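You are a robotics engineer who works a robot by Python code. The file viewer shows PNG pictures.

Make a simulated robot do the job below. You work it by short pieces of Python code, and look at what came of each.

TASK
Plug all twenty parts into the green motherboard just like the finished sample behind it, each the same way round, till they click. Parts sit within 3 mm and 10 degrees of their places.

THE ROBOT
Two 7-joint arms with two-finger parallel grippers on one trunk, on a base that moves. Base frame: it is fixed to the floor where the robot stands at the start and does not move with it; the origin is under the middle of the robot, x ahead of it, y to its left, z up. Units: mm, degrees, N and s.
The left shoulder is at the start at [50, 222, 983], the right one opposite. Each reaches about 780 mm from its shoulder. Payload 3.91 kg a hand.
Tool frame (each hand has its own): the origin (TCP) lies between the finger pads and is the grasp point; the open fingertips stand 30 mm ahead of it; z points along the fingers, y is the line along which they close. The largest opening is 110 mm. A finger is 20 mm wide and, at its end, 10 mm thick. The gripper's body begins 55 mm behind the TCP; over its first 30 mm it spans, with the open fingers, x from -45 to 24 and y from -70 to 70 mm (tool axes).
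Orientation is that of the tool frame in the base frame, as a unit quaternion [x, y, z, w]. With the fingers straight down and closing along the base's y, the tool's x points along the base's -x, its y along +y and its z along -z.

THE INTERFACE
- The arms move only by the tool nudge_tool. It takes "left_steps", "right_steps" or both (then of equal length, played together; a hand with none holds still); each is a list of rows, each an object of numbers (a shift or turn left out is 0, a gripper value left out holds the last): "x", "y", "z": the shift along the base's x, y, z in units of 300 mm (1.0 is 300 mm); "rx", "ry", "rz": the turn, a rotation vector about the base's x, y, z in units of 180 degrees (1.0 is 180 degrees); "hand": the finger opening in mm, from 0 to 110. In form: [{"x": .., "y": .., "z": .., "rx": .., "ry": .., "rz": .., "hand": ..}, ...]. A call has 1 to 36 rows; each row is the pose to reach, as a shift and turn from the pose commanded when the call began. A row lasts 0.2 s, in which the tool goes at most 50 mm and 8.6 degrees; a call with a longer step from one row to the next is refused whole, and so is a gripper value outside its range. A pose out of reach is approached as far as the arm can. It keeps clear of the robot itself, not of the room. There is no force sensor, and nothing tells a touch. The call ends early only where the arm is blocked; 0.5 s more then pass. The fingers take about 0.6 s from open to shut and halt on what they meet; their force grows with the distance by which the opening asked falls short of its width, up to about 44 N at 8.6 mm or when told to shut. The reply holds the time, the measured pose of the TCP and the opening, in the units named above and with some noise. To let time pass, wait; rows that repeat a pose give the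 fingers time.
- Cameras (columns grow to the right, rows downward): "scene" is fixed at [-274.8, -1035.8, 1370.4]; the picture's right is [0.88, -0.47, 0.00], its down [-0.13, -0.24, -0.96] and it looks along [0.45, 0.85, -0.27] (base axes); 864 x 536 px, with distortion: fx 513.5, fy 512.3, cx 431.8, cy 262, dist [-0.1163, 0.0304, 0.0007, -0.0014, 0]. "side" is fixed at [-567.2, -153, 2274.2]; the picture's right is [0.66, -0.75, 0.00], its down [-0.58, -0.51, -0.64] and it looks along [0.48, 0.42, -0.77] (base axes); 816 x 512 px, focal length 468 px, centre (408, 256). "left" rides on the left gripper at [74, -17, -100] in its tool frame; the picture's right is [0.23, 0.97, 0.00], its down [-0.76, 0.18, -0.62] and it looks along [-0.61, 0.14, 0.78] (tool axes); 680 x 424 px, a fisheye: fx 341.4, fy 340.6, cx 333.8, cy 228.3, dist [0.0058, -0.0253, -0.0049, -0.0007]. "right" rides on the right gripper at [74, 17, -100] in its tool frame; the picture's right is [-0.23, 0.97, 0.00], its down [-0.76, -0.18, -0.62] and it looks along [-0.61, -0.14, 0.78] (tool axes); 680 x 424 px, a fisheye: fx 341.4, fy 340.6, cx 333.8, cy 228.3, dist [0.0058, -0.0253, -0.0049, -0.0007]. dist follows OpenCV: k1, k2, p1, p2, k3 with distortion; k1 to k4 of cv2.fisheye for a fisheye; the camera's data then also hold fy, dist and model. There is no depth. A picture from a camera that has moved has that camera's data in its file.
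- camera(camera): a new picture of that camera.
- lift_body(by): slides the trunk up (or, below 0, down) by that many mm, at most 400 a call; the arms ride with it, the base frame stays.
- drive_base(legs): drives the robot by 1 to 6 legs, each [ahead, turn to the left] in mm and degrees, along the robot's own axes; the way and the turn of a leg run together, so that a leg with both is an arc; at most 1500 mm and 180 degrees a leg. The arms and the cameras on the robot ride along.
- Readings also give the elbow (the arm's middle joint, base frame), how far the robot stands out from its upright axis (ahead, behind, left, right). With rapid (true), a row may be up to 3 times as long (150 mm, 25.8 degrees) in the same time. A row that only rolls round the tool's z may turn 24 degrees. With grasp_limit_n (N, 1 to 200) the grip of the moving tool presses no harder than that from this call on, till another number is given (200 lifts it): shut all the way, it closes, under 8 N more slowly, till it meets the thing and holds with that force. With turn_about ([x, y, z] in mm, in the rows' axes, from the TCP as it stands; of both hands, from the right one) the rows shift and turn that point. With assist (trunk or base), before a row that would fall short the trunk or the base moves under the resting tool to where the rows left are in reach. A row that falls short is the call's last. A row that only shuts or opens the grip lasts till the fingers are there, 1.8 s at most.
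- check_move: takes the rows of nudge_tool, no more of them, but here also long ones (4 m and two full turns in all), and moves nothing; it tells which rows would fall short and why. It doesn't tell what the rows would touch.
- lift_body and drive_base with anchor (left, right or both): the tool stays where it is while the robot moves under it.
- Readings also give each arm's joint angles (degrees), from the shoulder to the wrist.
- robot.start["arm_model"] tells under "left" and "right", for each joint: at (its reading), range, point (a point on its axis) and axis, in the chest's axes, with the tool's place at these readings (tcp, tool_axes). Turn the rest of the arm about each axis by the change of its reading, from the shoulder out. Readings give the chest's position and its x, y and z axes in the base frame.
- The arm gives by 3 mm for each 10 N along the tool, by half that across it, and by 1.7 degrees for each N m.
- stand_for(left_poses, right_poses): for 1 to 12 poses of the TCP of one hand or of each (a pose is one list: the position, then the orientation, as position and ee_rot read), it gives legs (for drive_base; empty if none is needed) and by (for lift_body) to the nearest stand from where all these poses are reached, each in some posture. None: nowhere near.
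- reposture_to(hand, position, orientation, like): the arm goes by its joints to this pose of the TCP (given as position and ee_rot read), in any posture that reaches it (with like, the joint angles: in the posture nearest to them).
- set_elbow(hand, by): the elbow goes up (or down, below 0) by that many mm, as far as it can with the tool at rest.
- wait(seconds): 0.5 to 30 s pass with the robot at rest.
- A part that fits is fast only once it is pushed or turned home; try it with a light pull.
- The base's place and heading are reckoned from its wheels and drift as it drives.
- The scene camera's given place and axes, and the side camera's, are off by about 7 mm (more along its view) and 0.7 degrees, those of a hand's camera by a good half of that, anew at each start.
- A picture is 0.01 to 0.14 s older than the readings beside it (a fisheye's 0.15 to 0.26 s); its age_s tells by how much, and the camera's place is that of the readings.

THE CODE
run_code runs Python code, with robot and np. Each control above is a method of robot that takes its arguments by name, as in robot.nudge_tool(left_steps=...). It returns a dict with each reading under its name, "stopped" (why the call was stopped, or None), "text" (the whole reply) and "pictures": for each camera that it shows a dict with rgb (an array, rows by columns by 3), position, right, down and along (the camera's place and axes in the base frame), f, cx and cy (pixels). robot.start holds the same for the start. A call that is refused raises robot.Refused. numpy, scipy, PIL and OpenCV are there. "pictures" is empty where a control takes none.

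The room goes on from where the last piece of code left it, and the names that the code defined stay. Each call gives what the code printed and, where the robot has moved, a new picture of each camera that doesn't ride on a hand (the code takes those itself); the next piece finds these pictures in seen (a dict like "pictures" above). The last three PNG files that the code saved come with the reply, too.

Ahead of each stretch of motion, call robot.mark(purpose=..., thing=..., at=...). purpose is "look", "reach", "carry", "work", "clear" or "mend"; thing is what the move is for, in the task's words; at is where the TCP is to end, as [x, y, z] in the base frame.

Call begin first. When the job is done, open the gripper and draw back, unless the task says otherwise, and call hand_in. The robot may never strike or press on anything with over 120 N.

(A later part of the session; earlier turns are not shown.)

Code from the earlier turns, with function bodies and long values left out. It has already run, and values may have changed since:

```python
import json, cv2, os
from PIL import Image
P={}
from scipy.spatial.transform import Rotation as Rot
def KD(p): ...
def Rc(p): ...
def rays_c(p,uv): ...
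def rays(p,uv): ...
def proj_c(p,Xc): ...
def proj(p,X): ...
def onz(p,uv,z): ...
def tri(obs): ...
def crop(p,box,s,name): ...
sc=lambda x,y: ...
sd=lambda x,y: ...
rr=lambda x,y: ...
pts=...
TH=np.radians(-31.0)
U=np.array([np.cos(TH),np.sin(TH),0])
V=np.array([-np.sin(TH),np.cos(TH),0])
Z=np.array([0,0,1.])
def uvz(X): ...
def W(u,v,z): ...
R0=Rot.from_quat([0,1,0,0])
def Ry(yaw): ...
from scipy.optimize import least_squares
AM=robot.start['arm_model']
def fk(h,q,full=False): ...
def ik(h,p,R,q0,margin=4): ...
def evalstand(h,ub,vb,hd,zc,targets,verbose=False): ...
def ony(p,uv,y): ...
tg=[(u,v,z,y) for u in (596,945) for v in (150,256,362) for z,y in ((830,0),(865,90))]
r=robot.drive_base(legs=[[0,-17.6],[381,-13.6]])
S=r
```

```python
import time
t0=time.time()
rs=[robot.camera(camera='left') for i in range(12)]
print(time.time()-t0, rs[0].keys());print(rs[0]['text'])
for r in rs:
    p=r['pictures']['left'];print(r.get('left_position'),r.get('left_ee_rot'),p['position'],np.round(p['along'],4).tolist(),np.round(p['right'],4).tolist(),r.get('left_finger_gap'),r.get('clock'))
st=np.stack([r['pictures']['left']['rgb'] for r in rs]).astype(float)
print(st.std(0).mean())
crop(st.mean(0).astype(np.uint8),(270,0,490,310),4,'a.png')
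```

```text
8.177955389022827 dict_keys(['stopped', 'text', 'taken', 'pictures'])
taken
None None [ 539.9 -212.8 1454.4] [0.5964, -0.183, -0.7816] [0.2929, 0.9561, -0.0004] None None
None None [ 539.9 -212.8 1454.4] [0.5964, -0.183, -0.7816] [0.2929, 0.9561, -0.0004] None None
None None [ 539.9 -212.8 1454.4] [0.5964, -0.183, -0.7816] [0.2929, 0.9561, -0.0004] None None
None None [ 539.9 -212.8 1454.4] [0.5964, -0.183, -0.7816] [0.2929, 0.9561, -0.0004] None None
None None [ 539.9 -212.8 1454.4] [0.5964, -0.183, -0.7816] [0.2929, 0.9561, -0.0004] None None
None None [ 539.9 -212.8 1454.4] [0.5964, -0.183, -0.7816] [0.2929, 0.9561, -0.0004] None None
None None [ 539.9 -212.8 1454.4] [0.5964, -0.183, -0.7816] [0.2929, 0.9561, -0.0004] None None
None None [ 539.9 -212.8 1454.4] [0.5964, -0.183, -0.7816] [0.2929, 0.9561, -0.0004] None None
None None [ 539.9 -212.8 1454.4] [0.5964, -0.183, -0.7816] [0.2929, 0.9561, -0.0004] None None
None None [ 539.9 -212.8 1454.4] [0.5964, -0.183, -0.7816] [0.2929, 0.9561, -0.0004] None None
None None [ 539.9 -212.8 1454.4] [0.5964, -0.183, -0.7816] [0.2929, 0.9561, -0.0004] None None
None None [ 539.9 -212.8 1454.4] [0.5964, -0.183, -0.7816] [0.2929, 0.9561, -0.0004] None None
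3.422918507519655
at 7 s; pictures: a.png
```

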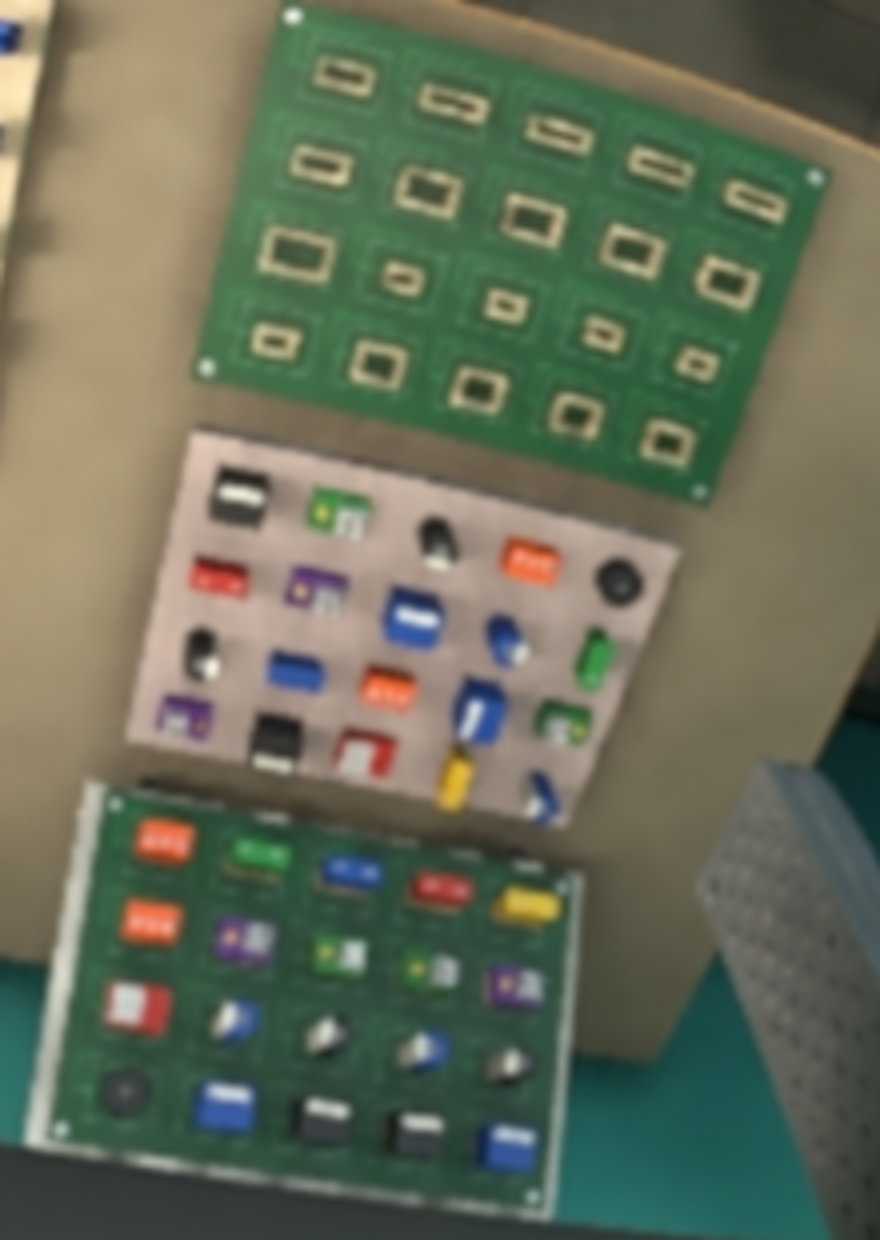

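```python
from scipy.spatial.transform import Slerp
import pickle
class St: pass
G=St()
G.r=S;G.p=np.array(S['left_position'],float);G.R=Rot.from_quat(S['left_ee_rot']);G.hand=110.
G.R=Rot.from_euler('z',-30.15,degrees=True)*R0
SH=[]
def meas(r=None):
    r=r or G.r
    return np.array(r['left_position'],float),Rot.from_quat(r['left_ee_rot'])
def yaw_of(R):
    x=-R.as_matrix()[:,0];return np.degrees(np.arctan2(x@V,x@U))
def shot(name,n=6,cam='left'):
    rs=[robot.camera(camera=cam)['pictures'][cam] for i in range(n)]
    p=dict(rs[-1]);st=np.stack([q['rgb'] for q in rs]).astype(np.float32)
    p['f32']=st.mean(0);p['rgb']=np.clip(p['f32']+.5,0,255).astype(np.uint8)
    p['name']=name;p['mp'],p['mR']=meas();p['cp']=G.p.copy();p['cR']=G.R;p['gap']=G.r['left_finger_gap'];p['q']=G.r['left_joint angles'];p['chest']=G.r['chest position']
    SH.append(p);pickle.dump(p,open(f'shot_{len(SH)-1:03d}.pkl','wb'));return p
def mkrows(poses,hands=None):
    rows=[]
    for i,(p,R) in enumerate(poses):
        d=(p-G.p)/300;rv=(R*G.R.inv()).as_rotvec()/np.pi
        row=dict(x=float(d[0]),y=float(d[1]),z=float(d[2]),rx=float(rv[0]),ry=float(rv[1]),rz=float(rv[2]))
        if hands is not None and hands[i] is not None: row['hand']=float(hands[i])
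        rows.append(row)
    return rows
def play(poses,hands=None,**kw):
    r=robot.nudge_tool(left_steps=mkrows(poses,hands),**kw);G.r=r
    G.p,G.R=poses[-1][0].copy(),poses[-1][1]
    if hands is not None:
        hh=[h for h in hands if h is not None]
        if hh:G.hand=hh[-1]
    mp,mR=meas()
    if r['stopped']: print('STOPPED',r['stopped'],r['text'])
    return r
def status():
    mp,mR=meas();print('t',G.r['clock'],'cmd',uvz(G.p),round(yaw_of(G.R),1),'err',uvz(mp-G.p),'rot',uvz(np.degrees((mR*G.R.inv()).as_rotvec())),'gap',G.r['left_finger_gap'],'q',G.r['left_joint angles'],'chest',G.r['chest position'][2])
def ease(n):
    t=np.arange(1,n+1)/n
    return 0.5*t+0.5*(3*t*t-2*t**3) if n>2 else t
def line(p,R,step=45,astep=8.0,p0=None,R0_=None):
    p0=G.p if p0 is None else p0;Ra=G.R if R0_ is None else R0_
    rv=(R*Ra.inv()).as_rotvec();n=int(np.ceil(max(np.linalg.norm(p-p0)/step,np.degrees(np.linalg.norm(rv))/astep,0.1)*1.25))
    return [(p0+(p-p0)*s,Rot.from_rotvec(rv*s)*Ra) for s in ease(n)]
def chk(poses): print(robot.check_move(left_steps=mkrows(poses))['text'])
# way down: a bow that keeps the wrist out from the shoulder
pA=W(645,256,905);pm=W(740,230,1080)
ts=ease(14);sl=Slerp([0,1],Rot.concatenate([G.R,Ry(0)]))
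path=[((1-t)**2*G.p+2*t*(1-t)*pm+t*t*pA,sl(t)) for t in ts]
print(max(np.linalg.norm(a[0]-b[0]) for a,b in zip(path,path[1:])))
chk(path)
```

```text
43.62537919626223
every row is in reach
at 7 s; pictures: scene, side
```

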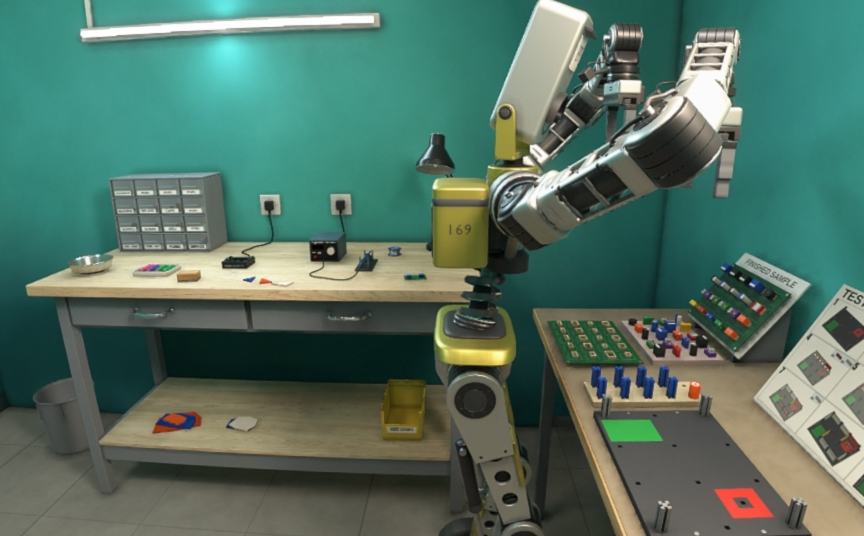

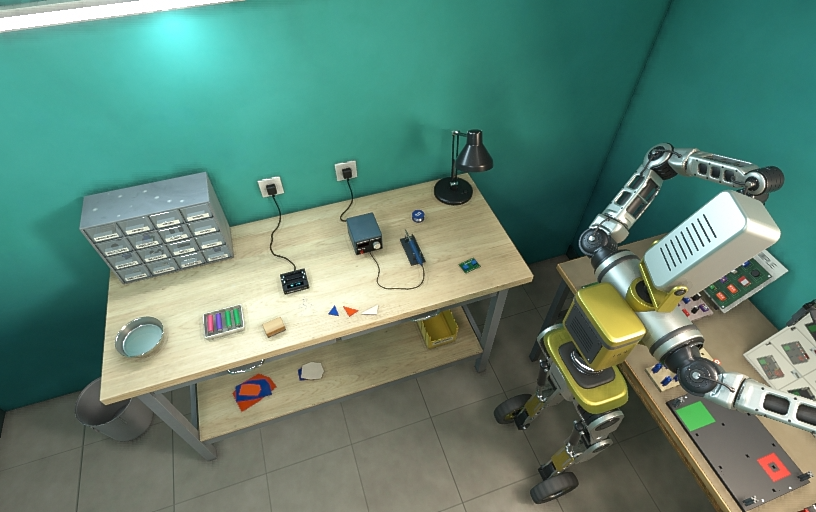

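```python
shot('high',8)
def mark(pu,th,p): robot.mark(purpose=pu,thing=th,at=[round(float(x),1) for x in p])
mark('look','sockets of the green motherboard',pA)
play(path);status()
p=shot('boardA',10);crop(p,(0,0,680,424),2,'a.png')
```

```text
t 10.6 cmd [645. 256. 905.] -0.0 err [1.4 1.5 2.1] rot [-0.14  0.08 -0.1 ] gap 109.7 q [86.3, 59.2, -117.3, 136.3, -114.2, 70.9, -99.4] chest 1218.3
at 11 s; pictures: scene, side, a.png
```

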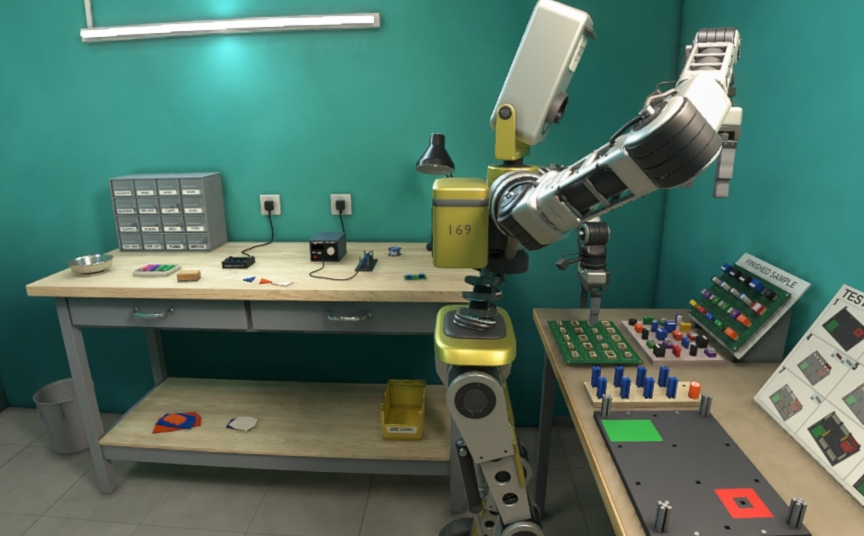

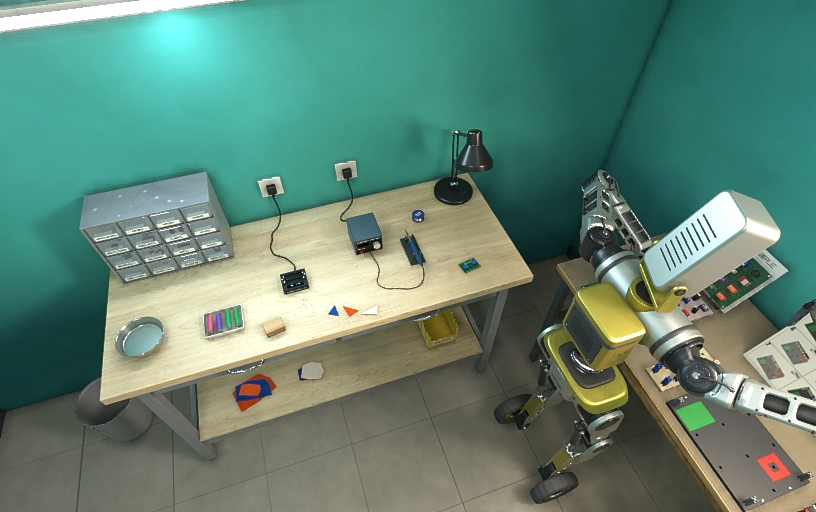

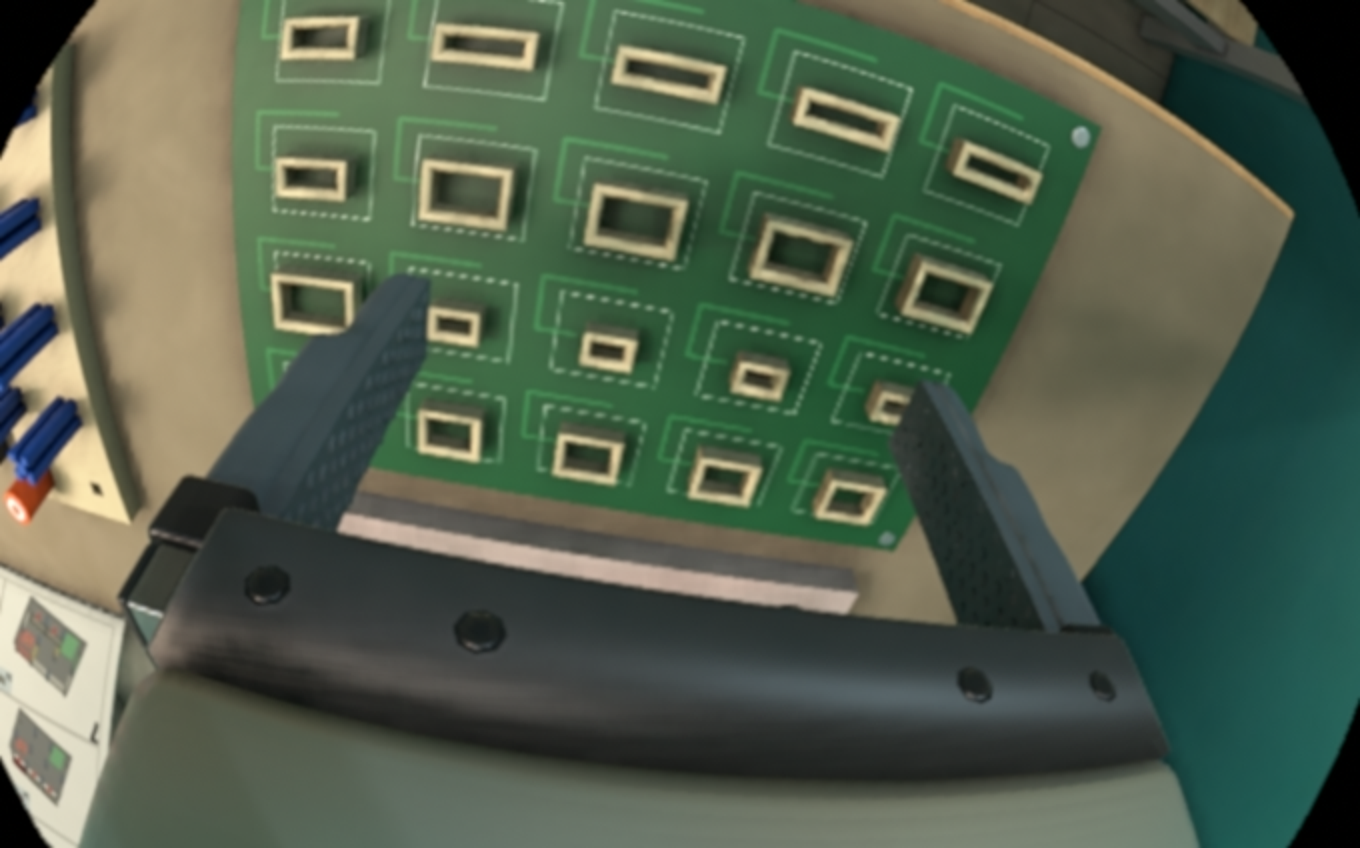

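```python
pB=W(745,256,905);mark('look','parts in the tray',W(860,256,905))
play(line(pB,Ry(0)));status();p=shot('boardB',10);crop(p,(0,0,680,424),2,'a.png')
play(line(W(860,256,905),Ry(0)));status();p=shot('trayA',10);crop(p,(0,0,680,424),2,'b.png')
```

```text
t 11.6 cmd [745. 256. 905.] -0.0 err [1.71 0.76 1.5 ] rot [-0.17  0.19 -0.1 ] gap 109.7 q [89.2, 50.6, -113.4, 115.3, -101.0, 68.6, -114.2] chest 1216.6
t 12.7 cmd [860. 256. 905.] -0.0 err [2.13 1.28 4.7 ] rot [-0.09  0.33 -0.21] gap 109.7 q [86.8, 37.7, -108.6, 85.5, -90.7, 69.5, -132.7] chest 1222.4
at 13 s; pictures: scene, side, a.png, b.png
```

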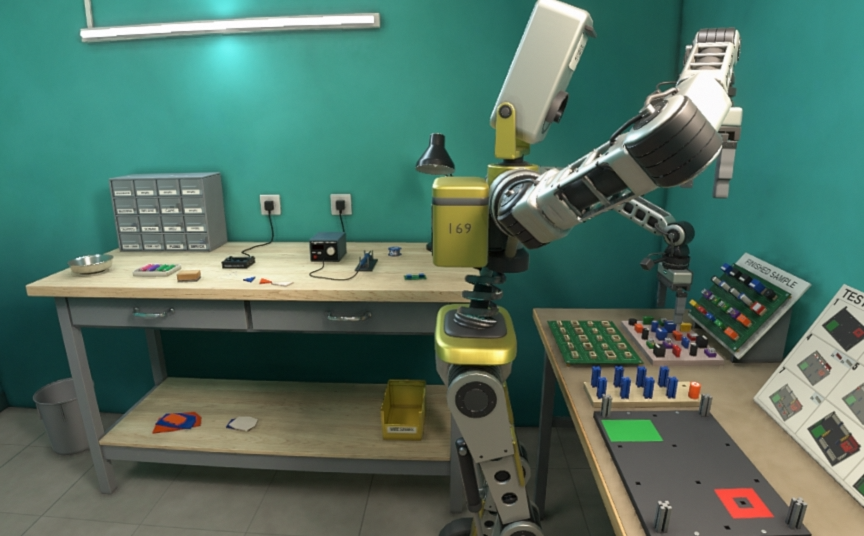

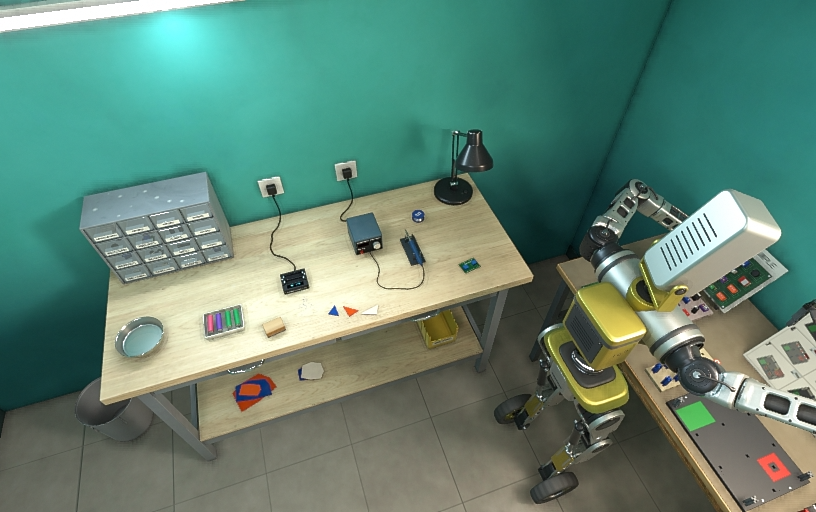

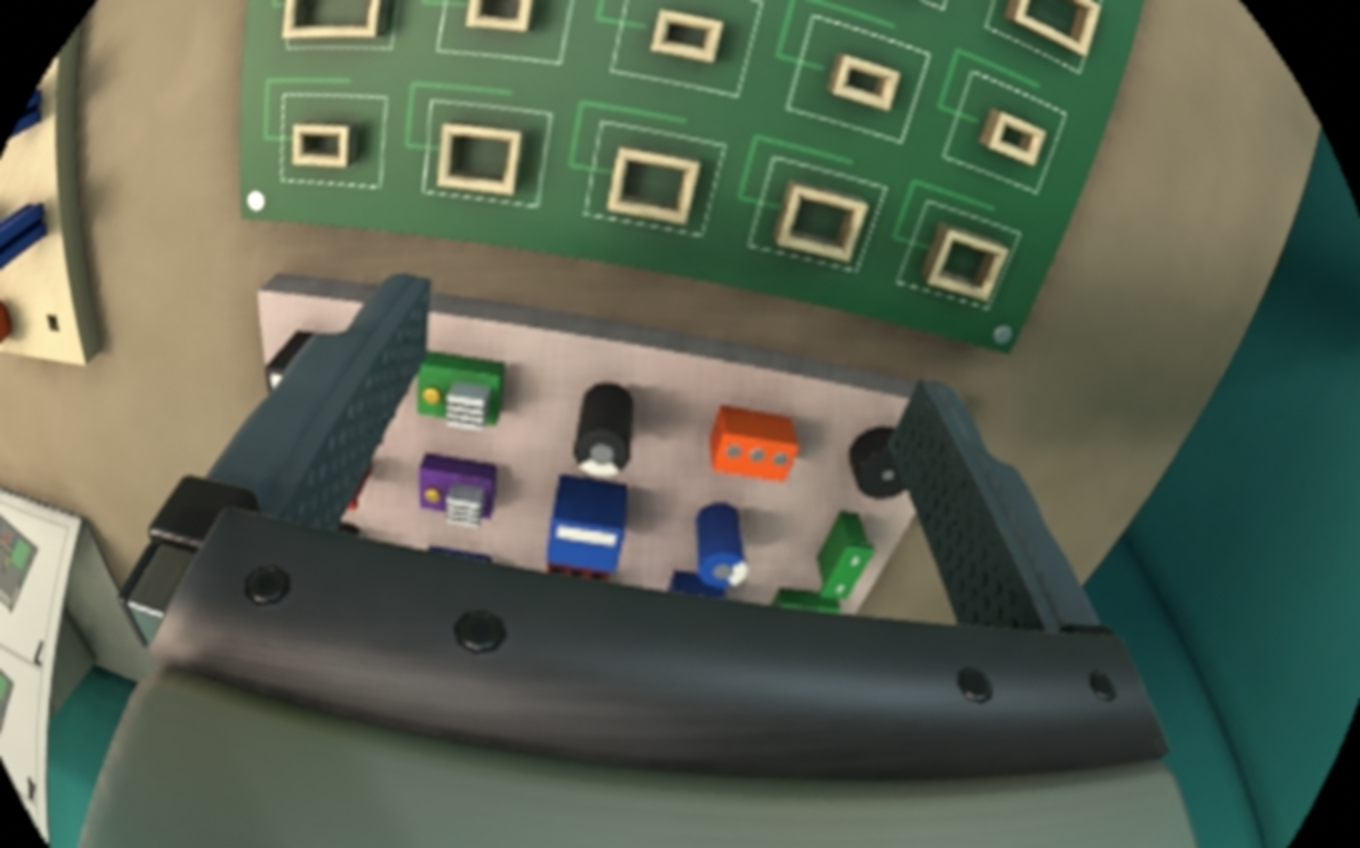

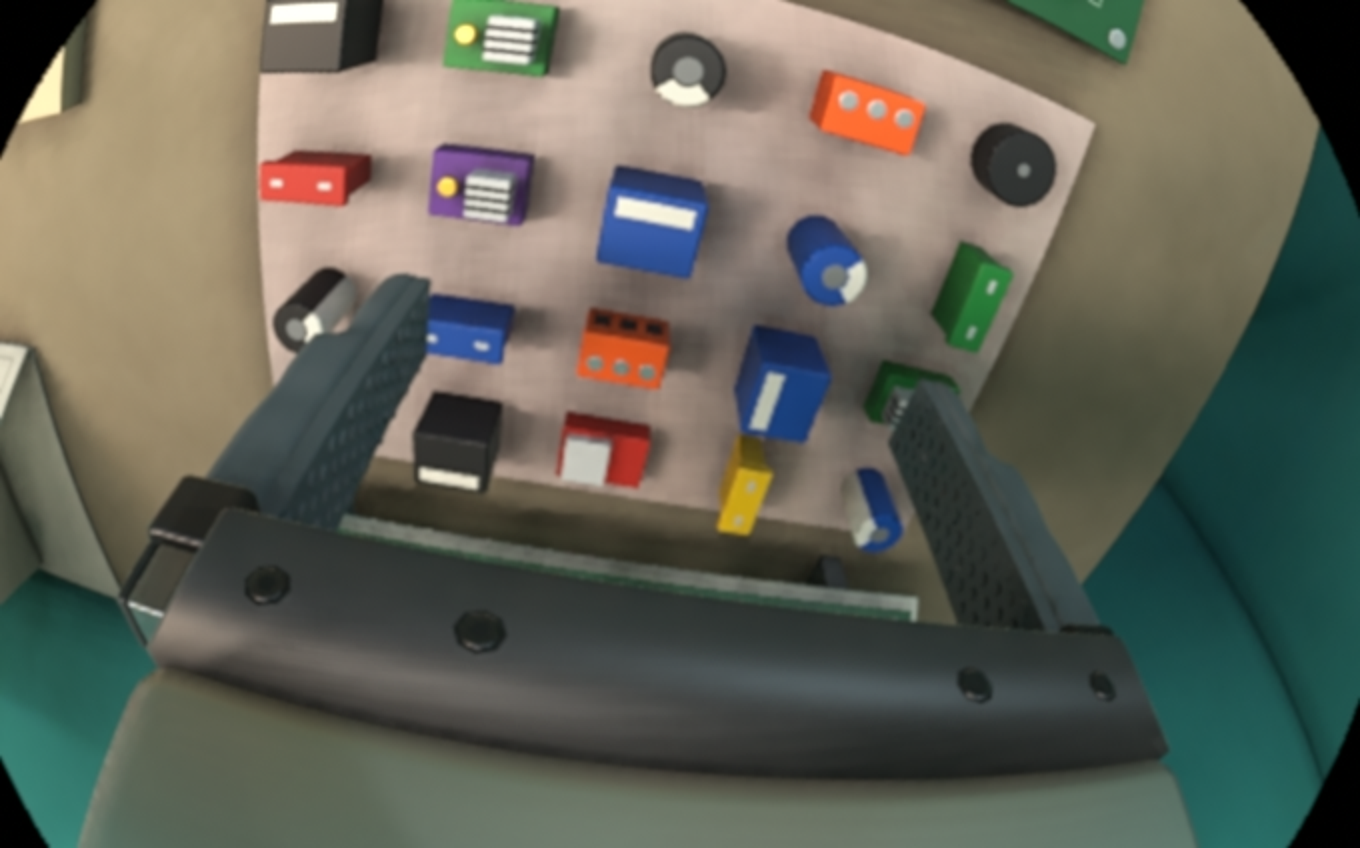

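```python
CO=np.array([74,-17,-100.])
for p in SH:
    print(p['name'],p['position']-(p['mp']+p['mR'].apply(CO)),p['age_s'],p['chest'])
hi=SH[0]
h4=lambda x,y:(270+(x+.5)/4-.5,(y+.5)/4-.5)
h2=lambda x,y:((x+.5)/2-.5,(y+.5)/2-.5)
for k,uv in (('s_bl',h4(563,888)),('s_br',h4(115,803)),('s_tr',h4(61,1129)),('s_tl',h4(532,1196))):
    X=tri(pts[k])[0];print(k,uvz(X),uvz(onz(hi,uv,X[2])))
X,e=tri([(SH[0],h4(700,491)),(SH[1],h2(886,538)),(SH[2],h2(1002,334)),(SH[3],h2(1117,38))]);print(uvz(X),e)
X,e=tri([(SH[0],h4(207,367)),(SH[2],h2(256,201))]);print(uvz(X),e)
X,e=tri([(SH[0],h4(815,177)),(SH[1],h2(1080,136))]);print(uvz(X),e)
X,e=tri([(SH[2],h2(601,454)),(SH[3],h2(688,70))]);print('cap top',uvz(X),e)
def Rt(yaw,tilt): return Rot.from_rotvec(-V*np.radians(tilt))*Ry(yaw)
print(uvz(Rt(0,32).as_matrix()[:,2]))
pS=W(955,262,995);path=line(pS,Rt(0,32));chk(path)
```

```text
high [-0.46 -0.84  2.4 ] 0.179 [346.3, -150.0, 1218.6]
boardA [-2.6  -0.91  1.56] 0.175 [346.4, -150.1, 1218.3]
boardB [-1.2   0.34  2.3 ] 0.178 [346.5, -150.3, 1216.6]
trayA [-1.18  1.05  1.45] 0.164 [347.8, -150.3, 1222.4]
s_bl [989.48 385.95 825.71] [[996.14 386.92 825.71]]
s_br [992.72 125.36 827.36] [[1000.02  120.83  827.36]]
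s_tr [1101.88  125.88  968.89] [[1114.66  123.62  968.89]]
s_tl [1099.16  385.25  969.84] [[1107.11  387.93  969.84]]
[744.41 373.36 813.69] [array([ 1.3, -0.3]), array([0.5, 1.1]), array([-2.5,  1.1]), array([-2.3, -1.6])]
[751.75 115.61 808.18] [array([ 0. , -0.5]), array([0. , 1.4])]
[569.12 360.66 828.21] [array([ 0.3, -0.9]), array([-0.9,  2.9])]
cap top [802.36 248.84 844.17] [array([0.6, 0.1]), array([-0.8, -0.2])]
[ 0.53 -0.   -0.85]
every row is in reach
at 13 s; pictures: scene, side
```

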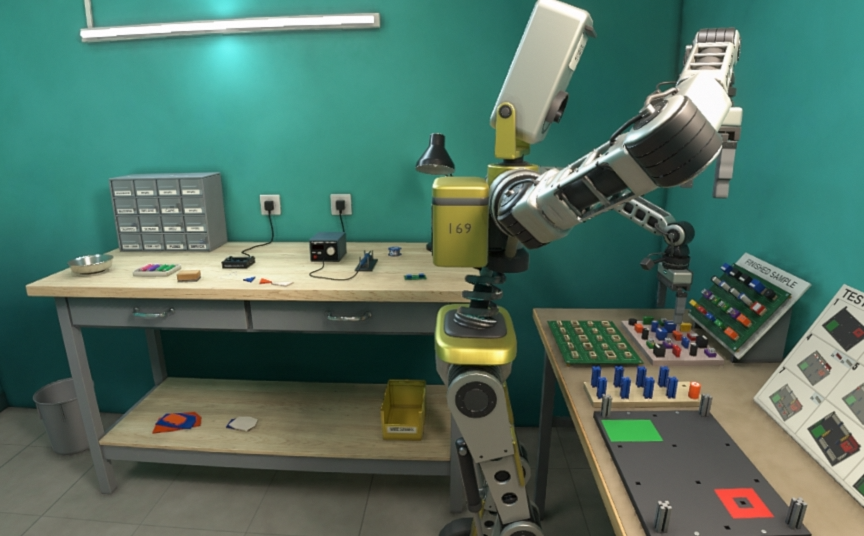

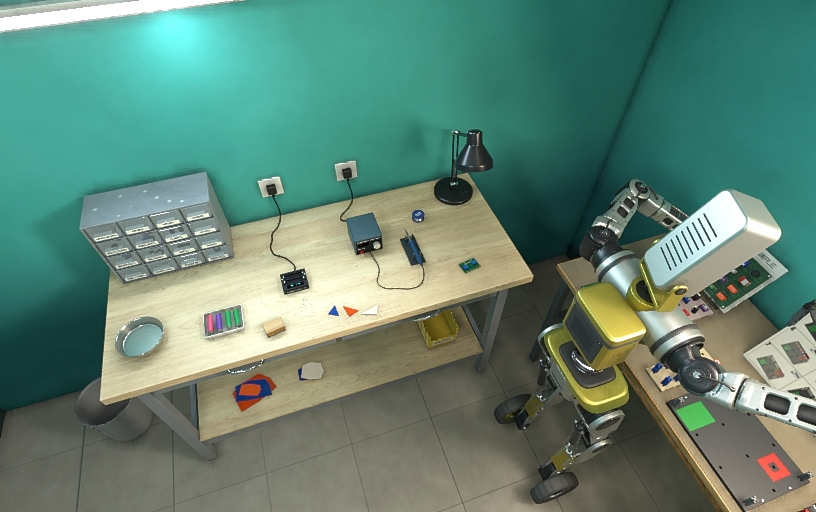

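```python
mark('look','finished sample',pS)
play(path);status();p=shot('sample',12);crop(p,(0,0,680,424),2,'a.png');crop(p,(100,0,580,300),3,'b.png')
print(p['position']-(p['mp']+p['mR'].apply(CO)))
```

```text
t 14.2 cmd [955. 262. 995.] -0.0 err [-1.24  2.39  1.9 ] rot [-0.02 -0.06 -0.03] gap 109.7 q [93.4, 41.9, -106.6, 91.8, -116.1, 56.6, -119.7] chest 1222.4
[-0.62 -1.73  1.12]
at 14 s; pictures: scene, side, a.png, b.png
```

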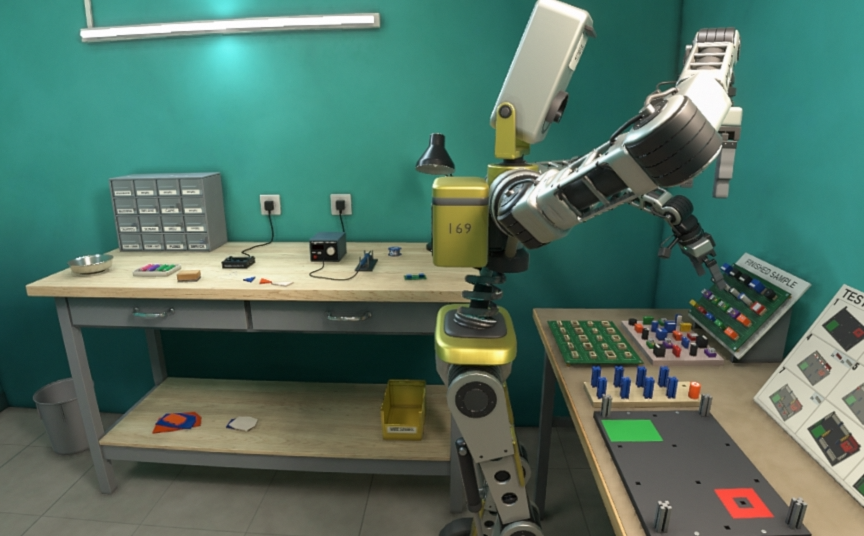

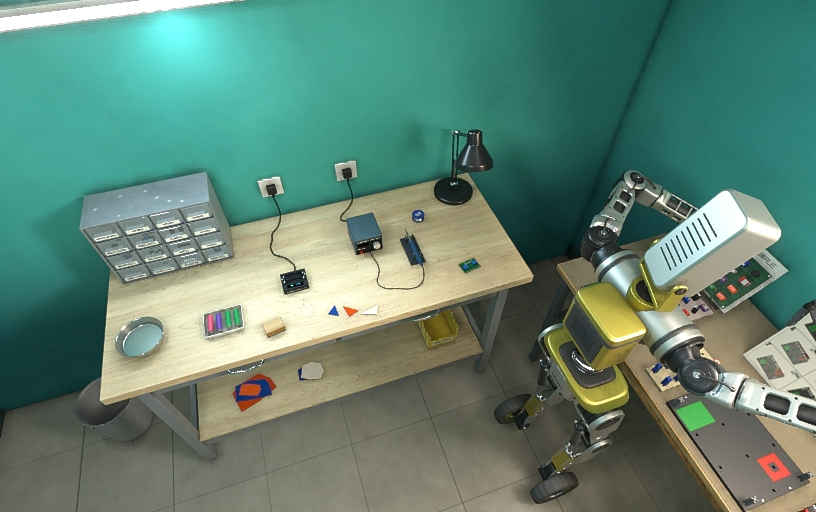

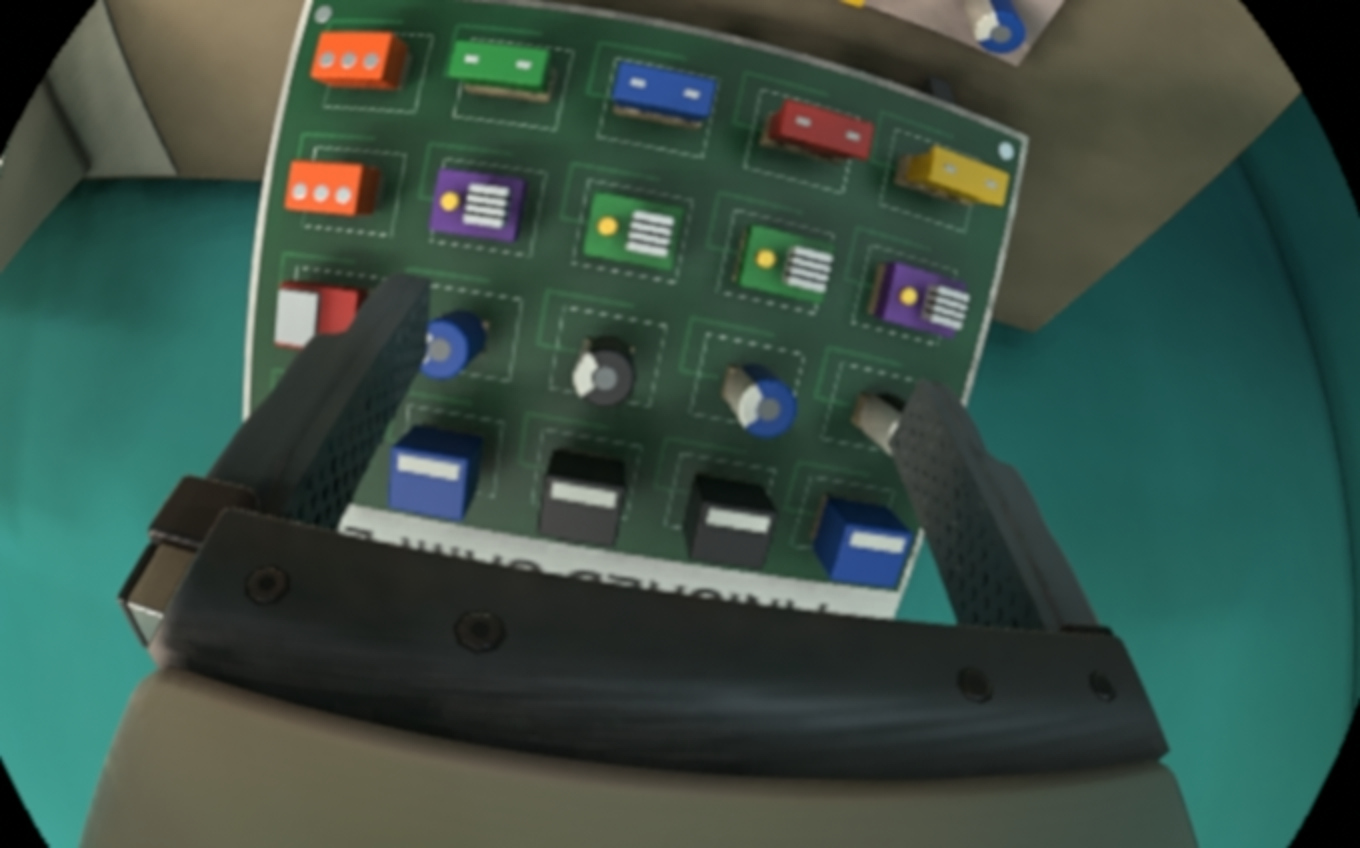

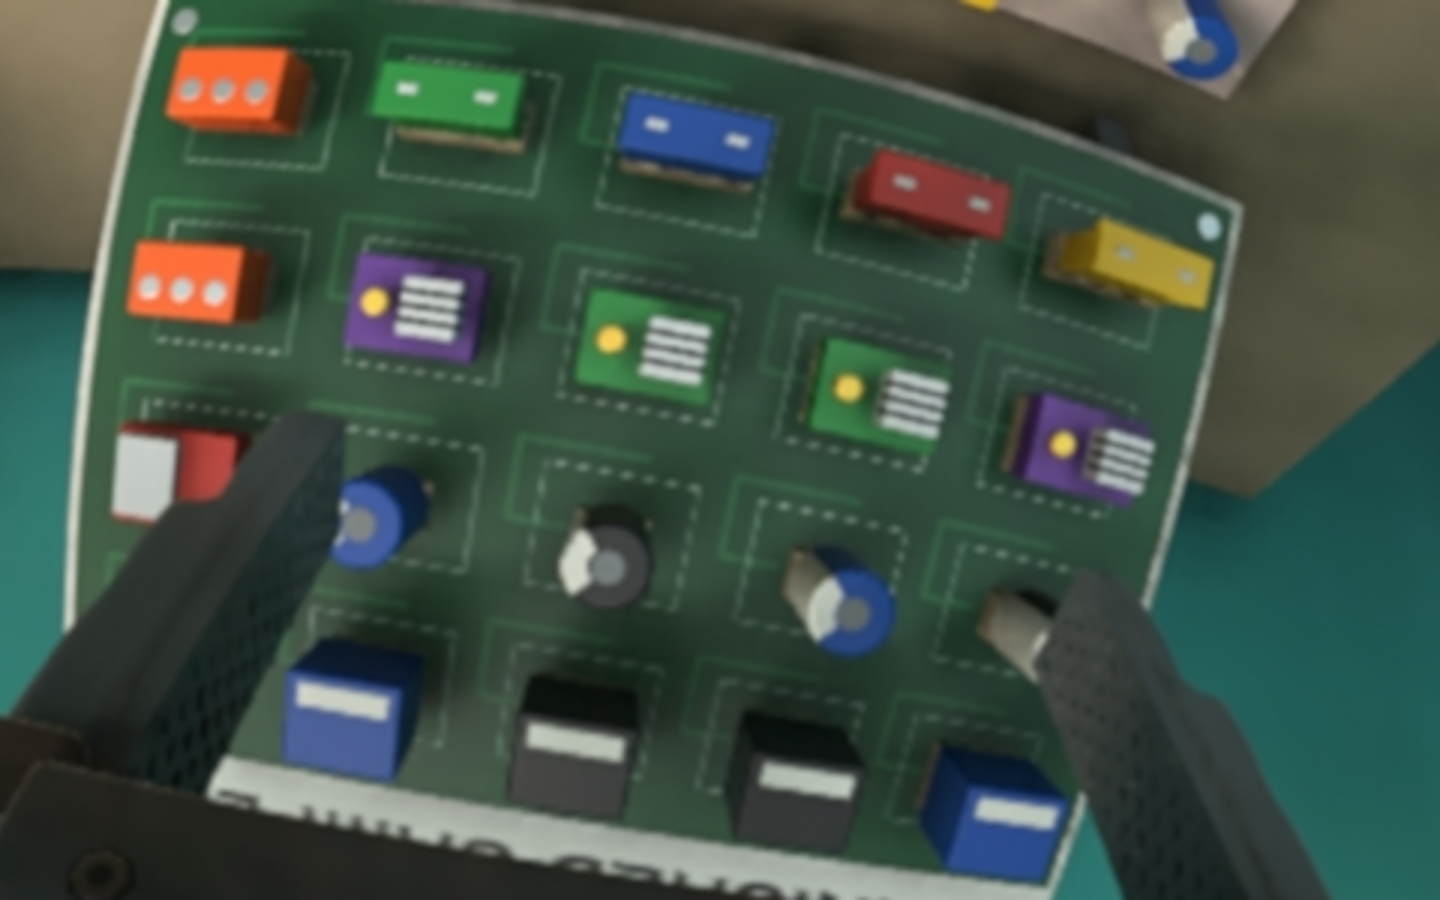

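```python
crop(SH[2],(200,0,460,140),6,'a.png')
crop(SH[3],(200,0,550,200),4.4,'b.png')
crop(SH[3],(120,120,480,290),4.3,'c.png')
```

```text
at 14 s; pictures: a.png, b.png, c.png
```

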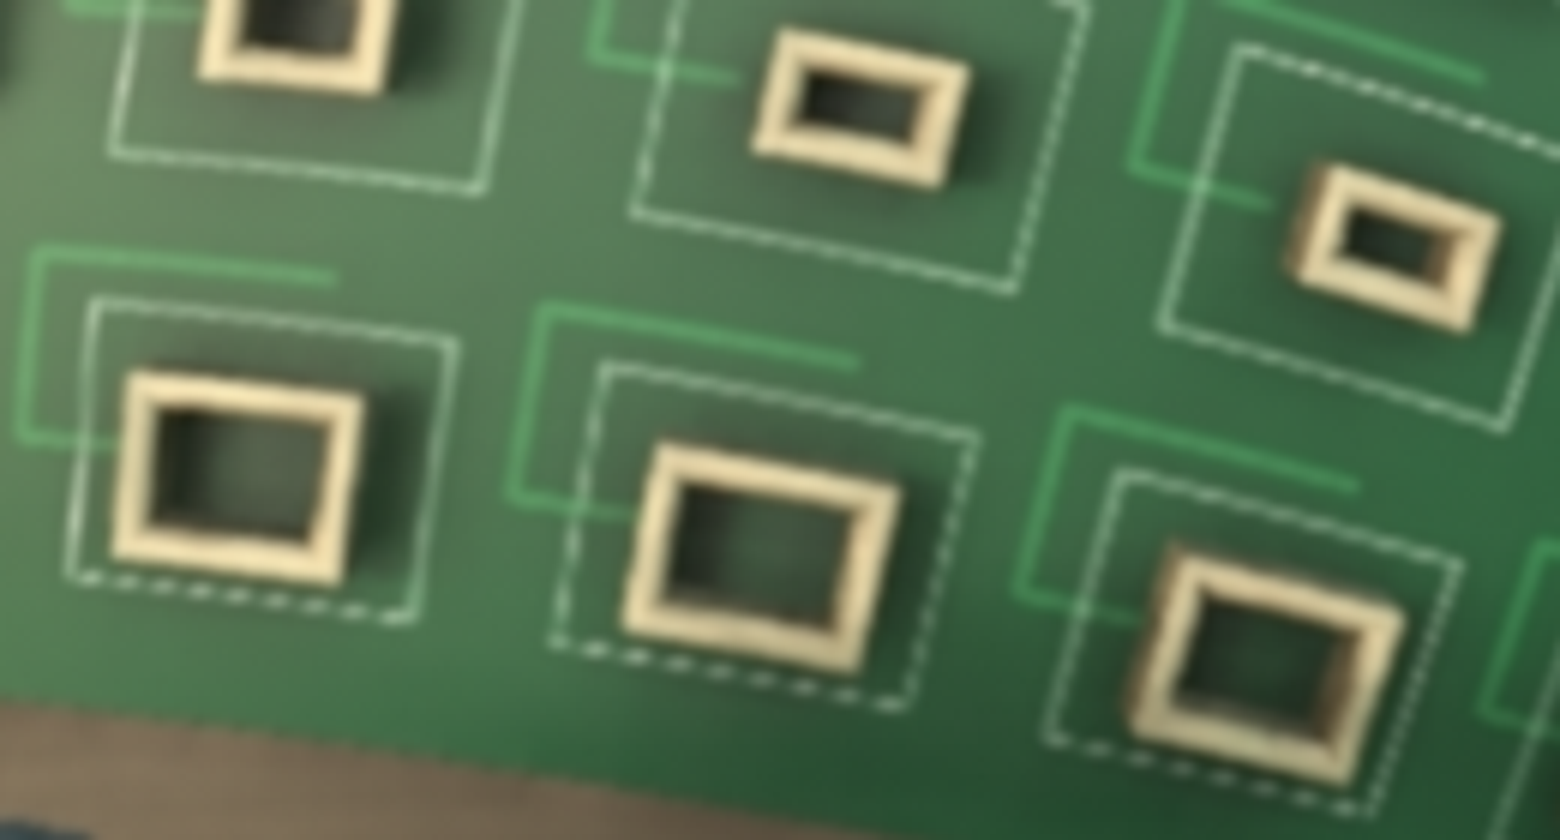

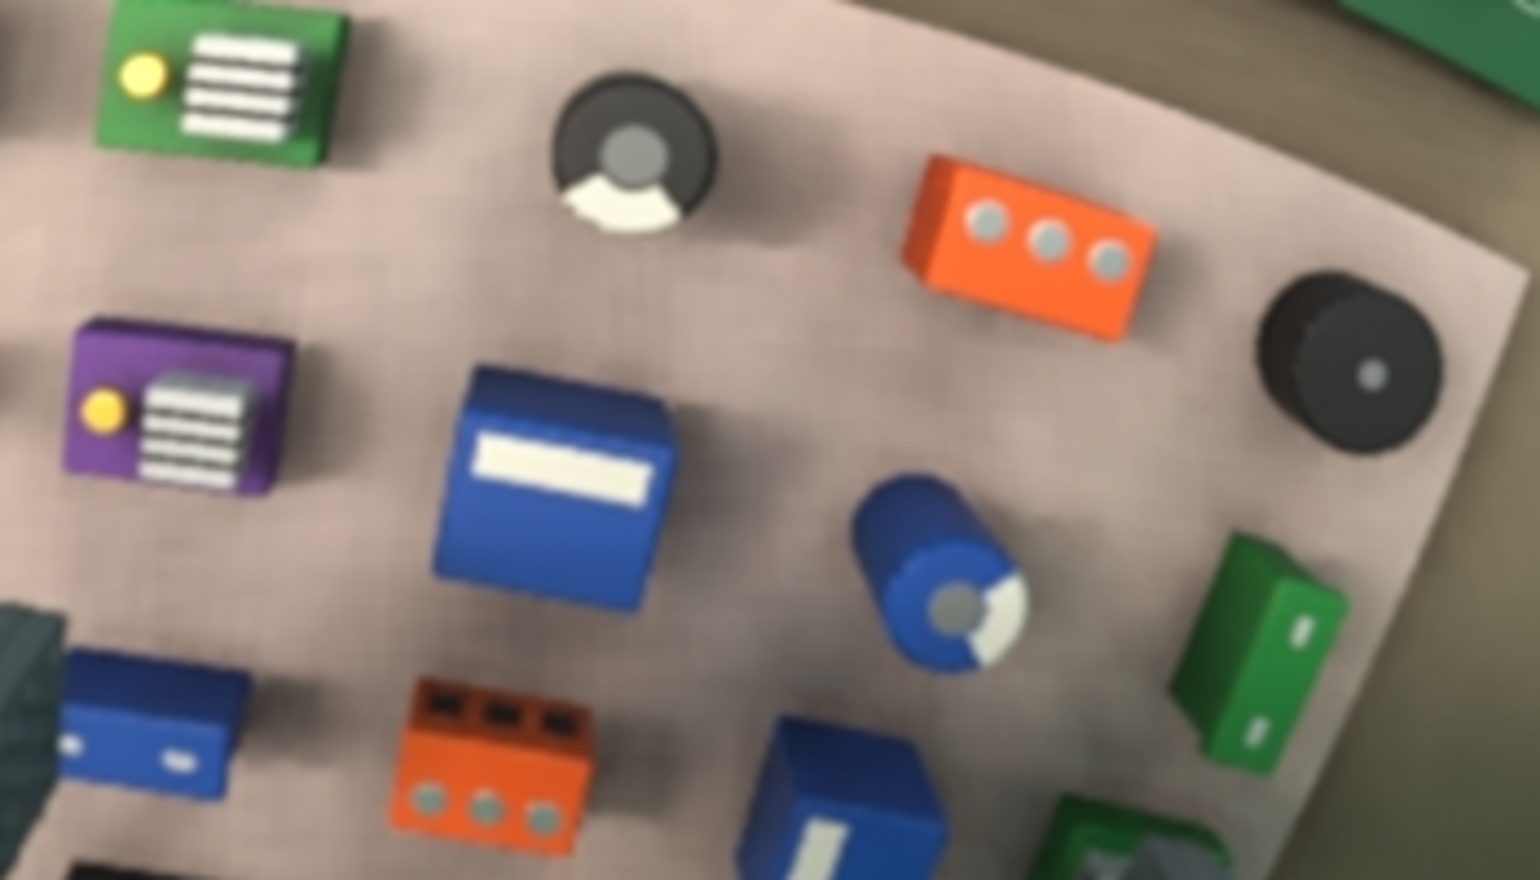

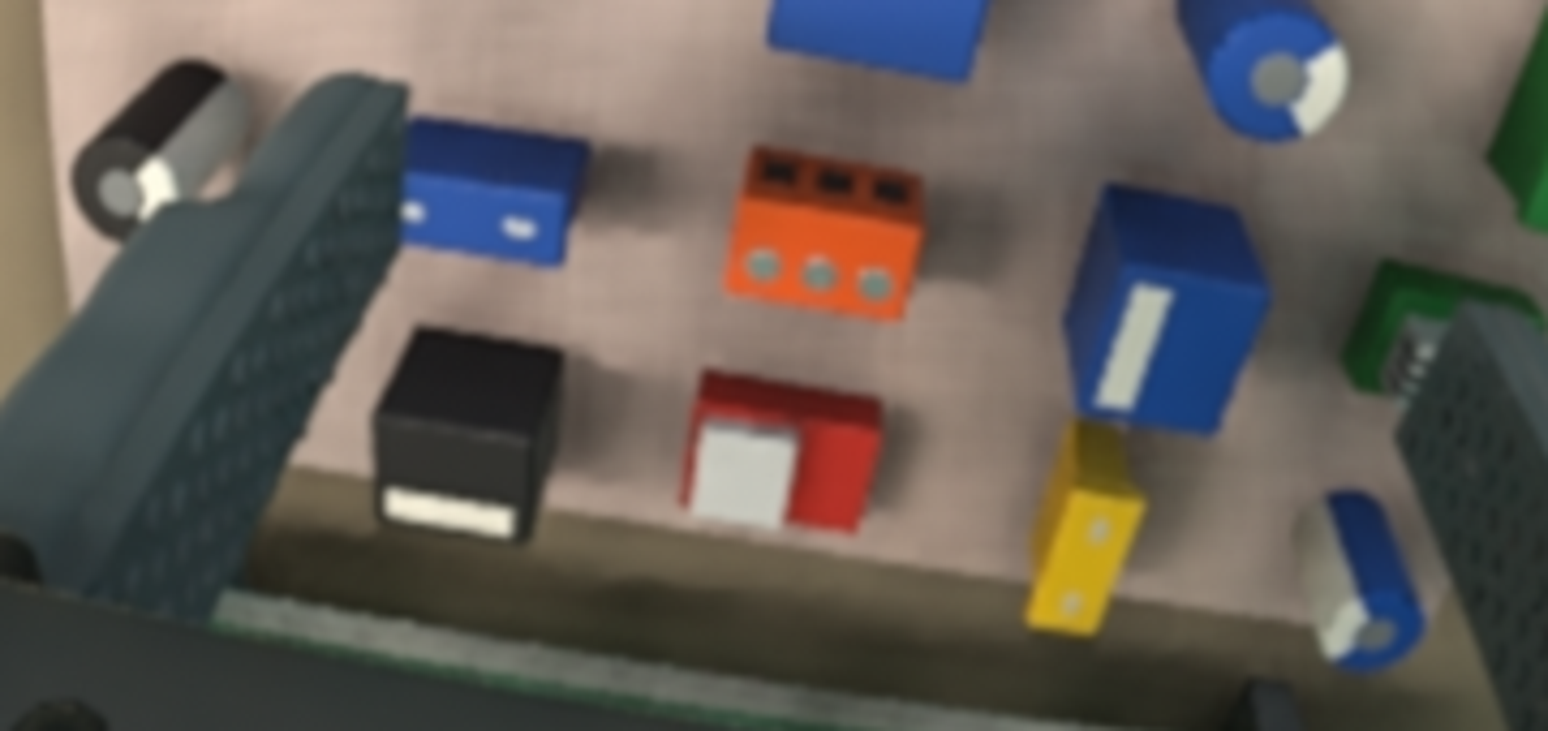

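```python
M=np.stack([U,V,Z],1)
RM=Rot.from_matrix(M)
KL,DL=KD(SH[0])
def fproj(Xc):
    r=np.hypot(Xc[...,0],Xc[...,1])+1e-12;th=np.arctan2(r,Xc[...,2]);t2=th*th
    td=th*(1+t2*(DL[0]+t2*(DL[1]+t2*(DL[2]+t2*DL[3]))))
    return np.stack([KL[0,0]*td*Xc[...,0]/r+KL[0,2],KL[1,1]*td*Xc[...,1]/r+KL[1,2]],-1)
def cproj(cam,X): return fproj((np.asarray(X,float)-cam[0])@cam[1])
def cam_given(p): return (uvz(p['position']),M.T@Rc(p))
def cray(cam,uv): return rays_c(SH[0],uv)@cam[1].T
def conz(cam,uv,z):
    d=cray(cam,uv);return cam[0]+d*((z-cam[0][2])/d[:,2])[:,None]
def rv(x): return cv2.Rodrigues(np.radians(np.array(x,float)))[0]
def Rz(a): return rv([0,0,a])
for p in SH:
    Rr=p['mR'].as_matrix();print(p['name'],Rr.T@(p['position']-p['mp']),np.degrees(Rot.from_matrix(Rr.T@Rc(p)).as_rotvec()), p['cR'].as_matrix().T@(p['position']-p['cp']),np.degrees(Rot.from_matrix(p['cR'].as_matrix().T@Rc(p)).as_rotvec()))
obs={1:{},2:{},0:{}}
A_=[[(320,37),(485,47),(668,74),(846,119),(995,172)],[(311,178),(467,194),(637,222),(801,257),(946,295)],[(313,303),(454,326),(608,351),(759,378),None],[None,(449,434),(588,455),(724,477),(850,498)]]
B_=[[None]*5,[None]*5,[None,None,(686,36),(864,82),(1013,138)],[(320,145),(479,159),(653,186),(822,222),(966,263)]]
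H_=[[(345,76),(453,104),(559,135),(660,168),(755,202)],[(321,165),(427,192),(533,221),(633,251),(728,283)],[(297,255),(403,279),(506,305),(603,335),(697,365)],[(276,342),(378,365),(479,389),(577,415),(668,443)]]
for k,T,f in((1,A_,h2),(2,B_,h2),(0,H_,h4)):
    for i in range(4):
        for j in range(5):
            if T[i][j]: obs[k][(i,j)]=f(*T[i][j])
def res(x,ret=False):
    out=[];cams={}
    for n,k in enumerate((0,1,2)):
        c,R=cam_given(SH[k]);d=x[9+6*n:15+6*n];cam=(c+d[:3],rv(d[3:])@R@rv(x[6:9]));cams[k]=cam
        X=np.array([[(i-1.5)*x[4],(j-2)*x[5],0] for i,j in obs[k]])@Rz(x[3]).T+x[:3]
        out+=[(cproj(cam,X)-np.array(list(obs[k].values()))).ravel()/0.3,d[:3]/0.6,d[3:]/0.12]
    out.append(x[6:9]/0.5)
    return cams if ret else np.concatenate(out)
s=least_squares(res,np.r_[660,250,815,0,44,52,np.zeros(21)]);print(s.x[:9],s.x[9:].reshape(3,6),np.sqrt(np.mean(s.fun**2)))
cams0=res(s.x,True);xb0=s.x.copy()
```

```text
high [  73.98  -17.96 -102.4 ] [-32.52 -25.86  73.78] [  73.97  -17.99 -102.4 ] [-32.53 -25.85  73.76]
boardA [  75.76  -19.13 -101.55] [-32.51 -25.73  73.85] [  74.25  -17.24 -103.8 ] [-32.32 -25.78  73.93]
boardB [  75.21  -17.33 -102.3 ] [-32.51 -25.79  73.84] [  73.19  -16.13 -104.1 ] [-32.22 -25.77  73.94]
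trayA [  75.56  -16.72 -101.44] [-32.58 -25.86  73.74] [  72.91  -14.99 -106.6 ] [-32.25 -25.71  74.  ]
sample [  73.1   -18.8  -100.76] [-32.4  -25.74  73.8 ] [  73.25  -16.35 -102.96] [-32.41 -25.81  73.8 ]
[655.84 248.26 819.52   1.25  43.84  49.99   0.25   0.85   0.17] [[-0.09 -0.38 -0.02 -0.16  0.02 -0.08]
 [ 0.54  0.57 -0.17  0.11 -0.11  0.34]
 [-0.45 -0.18  0.2   0.09  0.11 -0.24]] 1.0088729775846565
at 14 s; pictures: none, as the robot has not moved
```

```python
BC=xb0[:3].copy();BY=xb0[3]
def rect(img,cam,c,yaw,hu,hv,s,grid=None):
    # picture: right = +v, down = +u
    a=(np.arange(int(2*hu*s))+.5)/s-hu;b=(np.arange(int(2*hv*s))+.5)/s-hv
    A,B=np.meshgrid(a,b,indexing='ij');X=np.stack([A,B,0*A],-1)@Rz(yaw).T+c
    m=cproj(cam,X).astype(np.float32)
    o=cv2.remap(np.asarray(img,np.float32),m[...,0],m[...,1],cv2.INTER_CUBIC)
    return np.clip(o,0,255).astype(np.uint8)
def save(a,n): Image.fromarray(a).save(n)
save(rect(SH[1]['f32'],cams0[1],BC,BY,100,140,5),'a.png')
c,R=cam_given(SH[3]);cams0[3]=(c,R@rv(xb0[6:9]))
save(rect(SH[3]['f32'],cams0[3],[868,252,830],BY,100,140,5),'b.png')
```

```text
at 14 s; pictures: a.png, b.png
```

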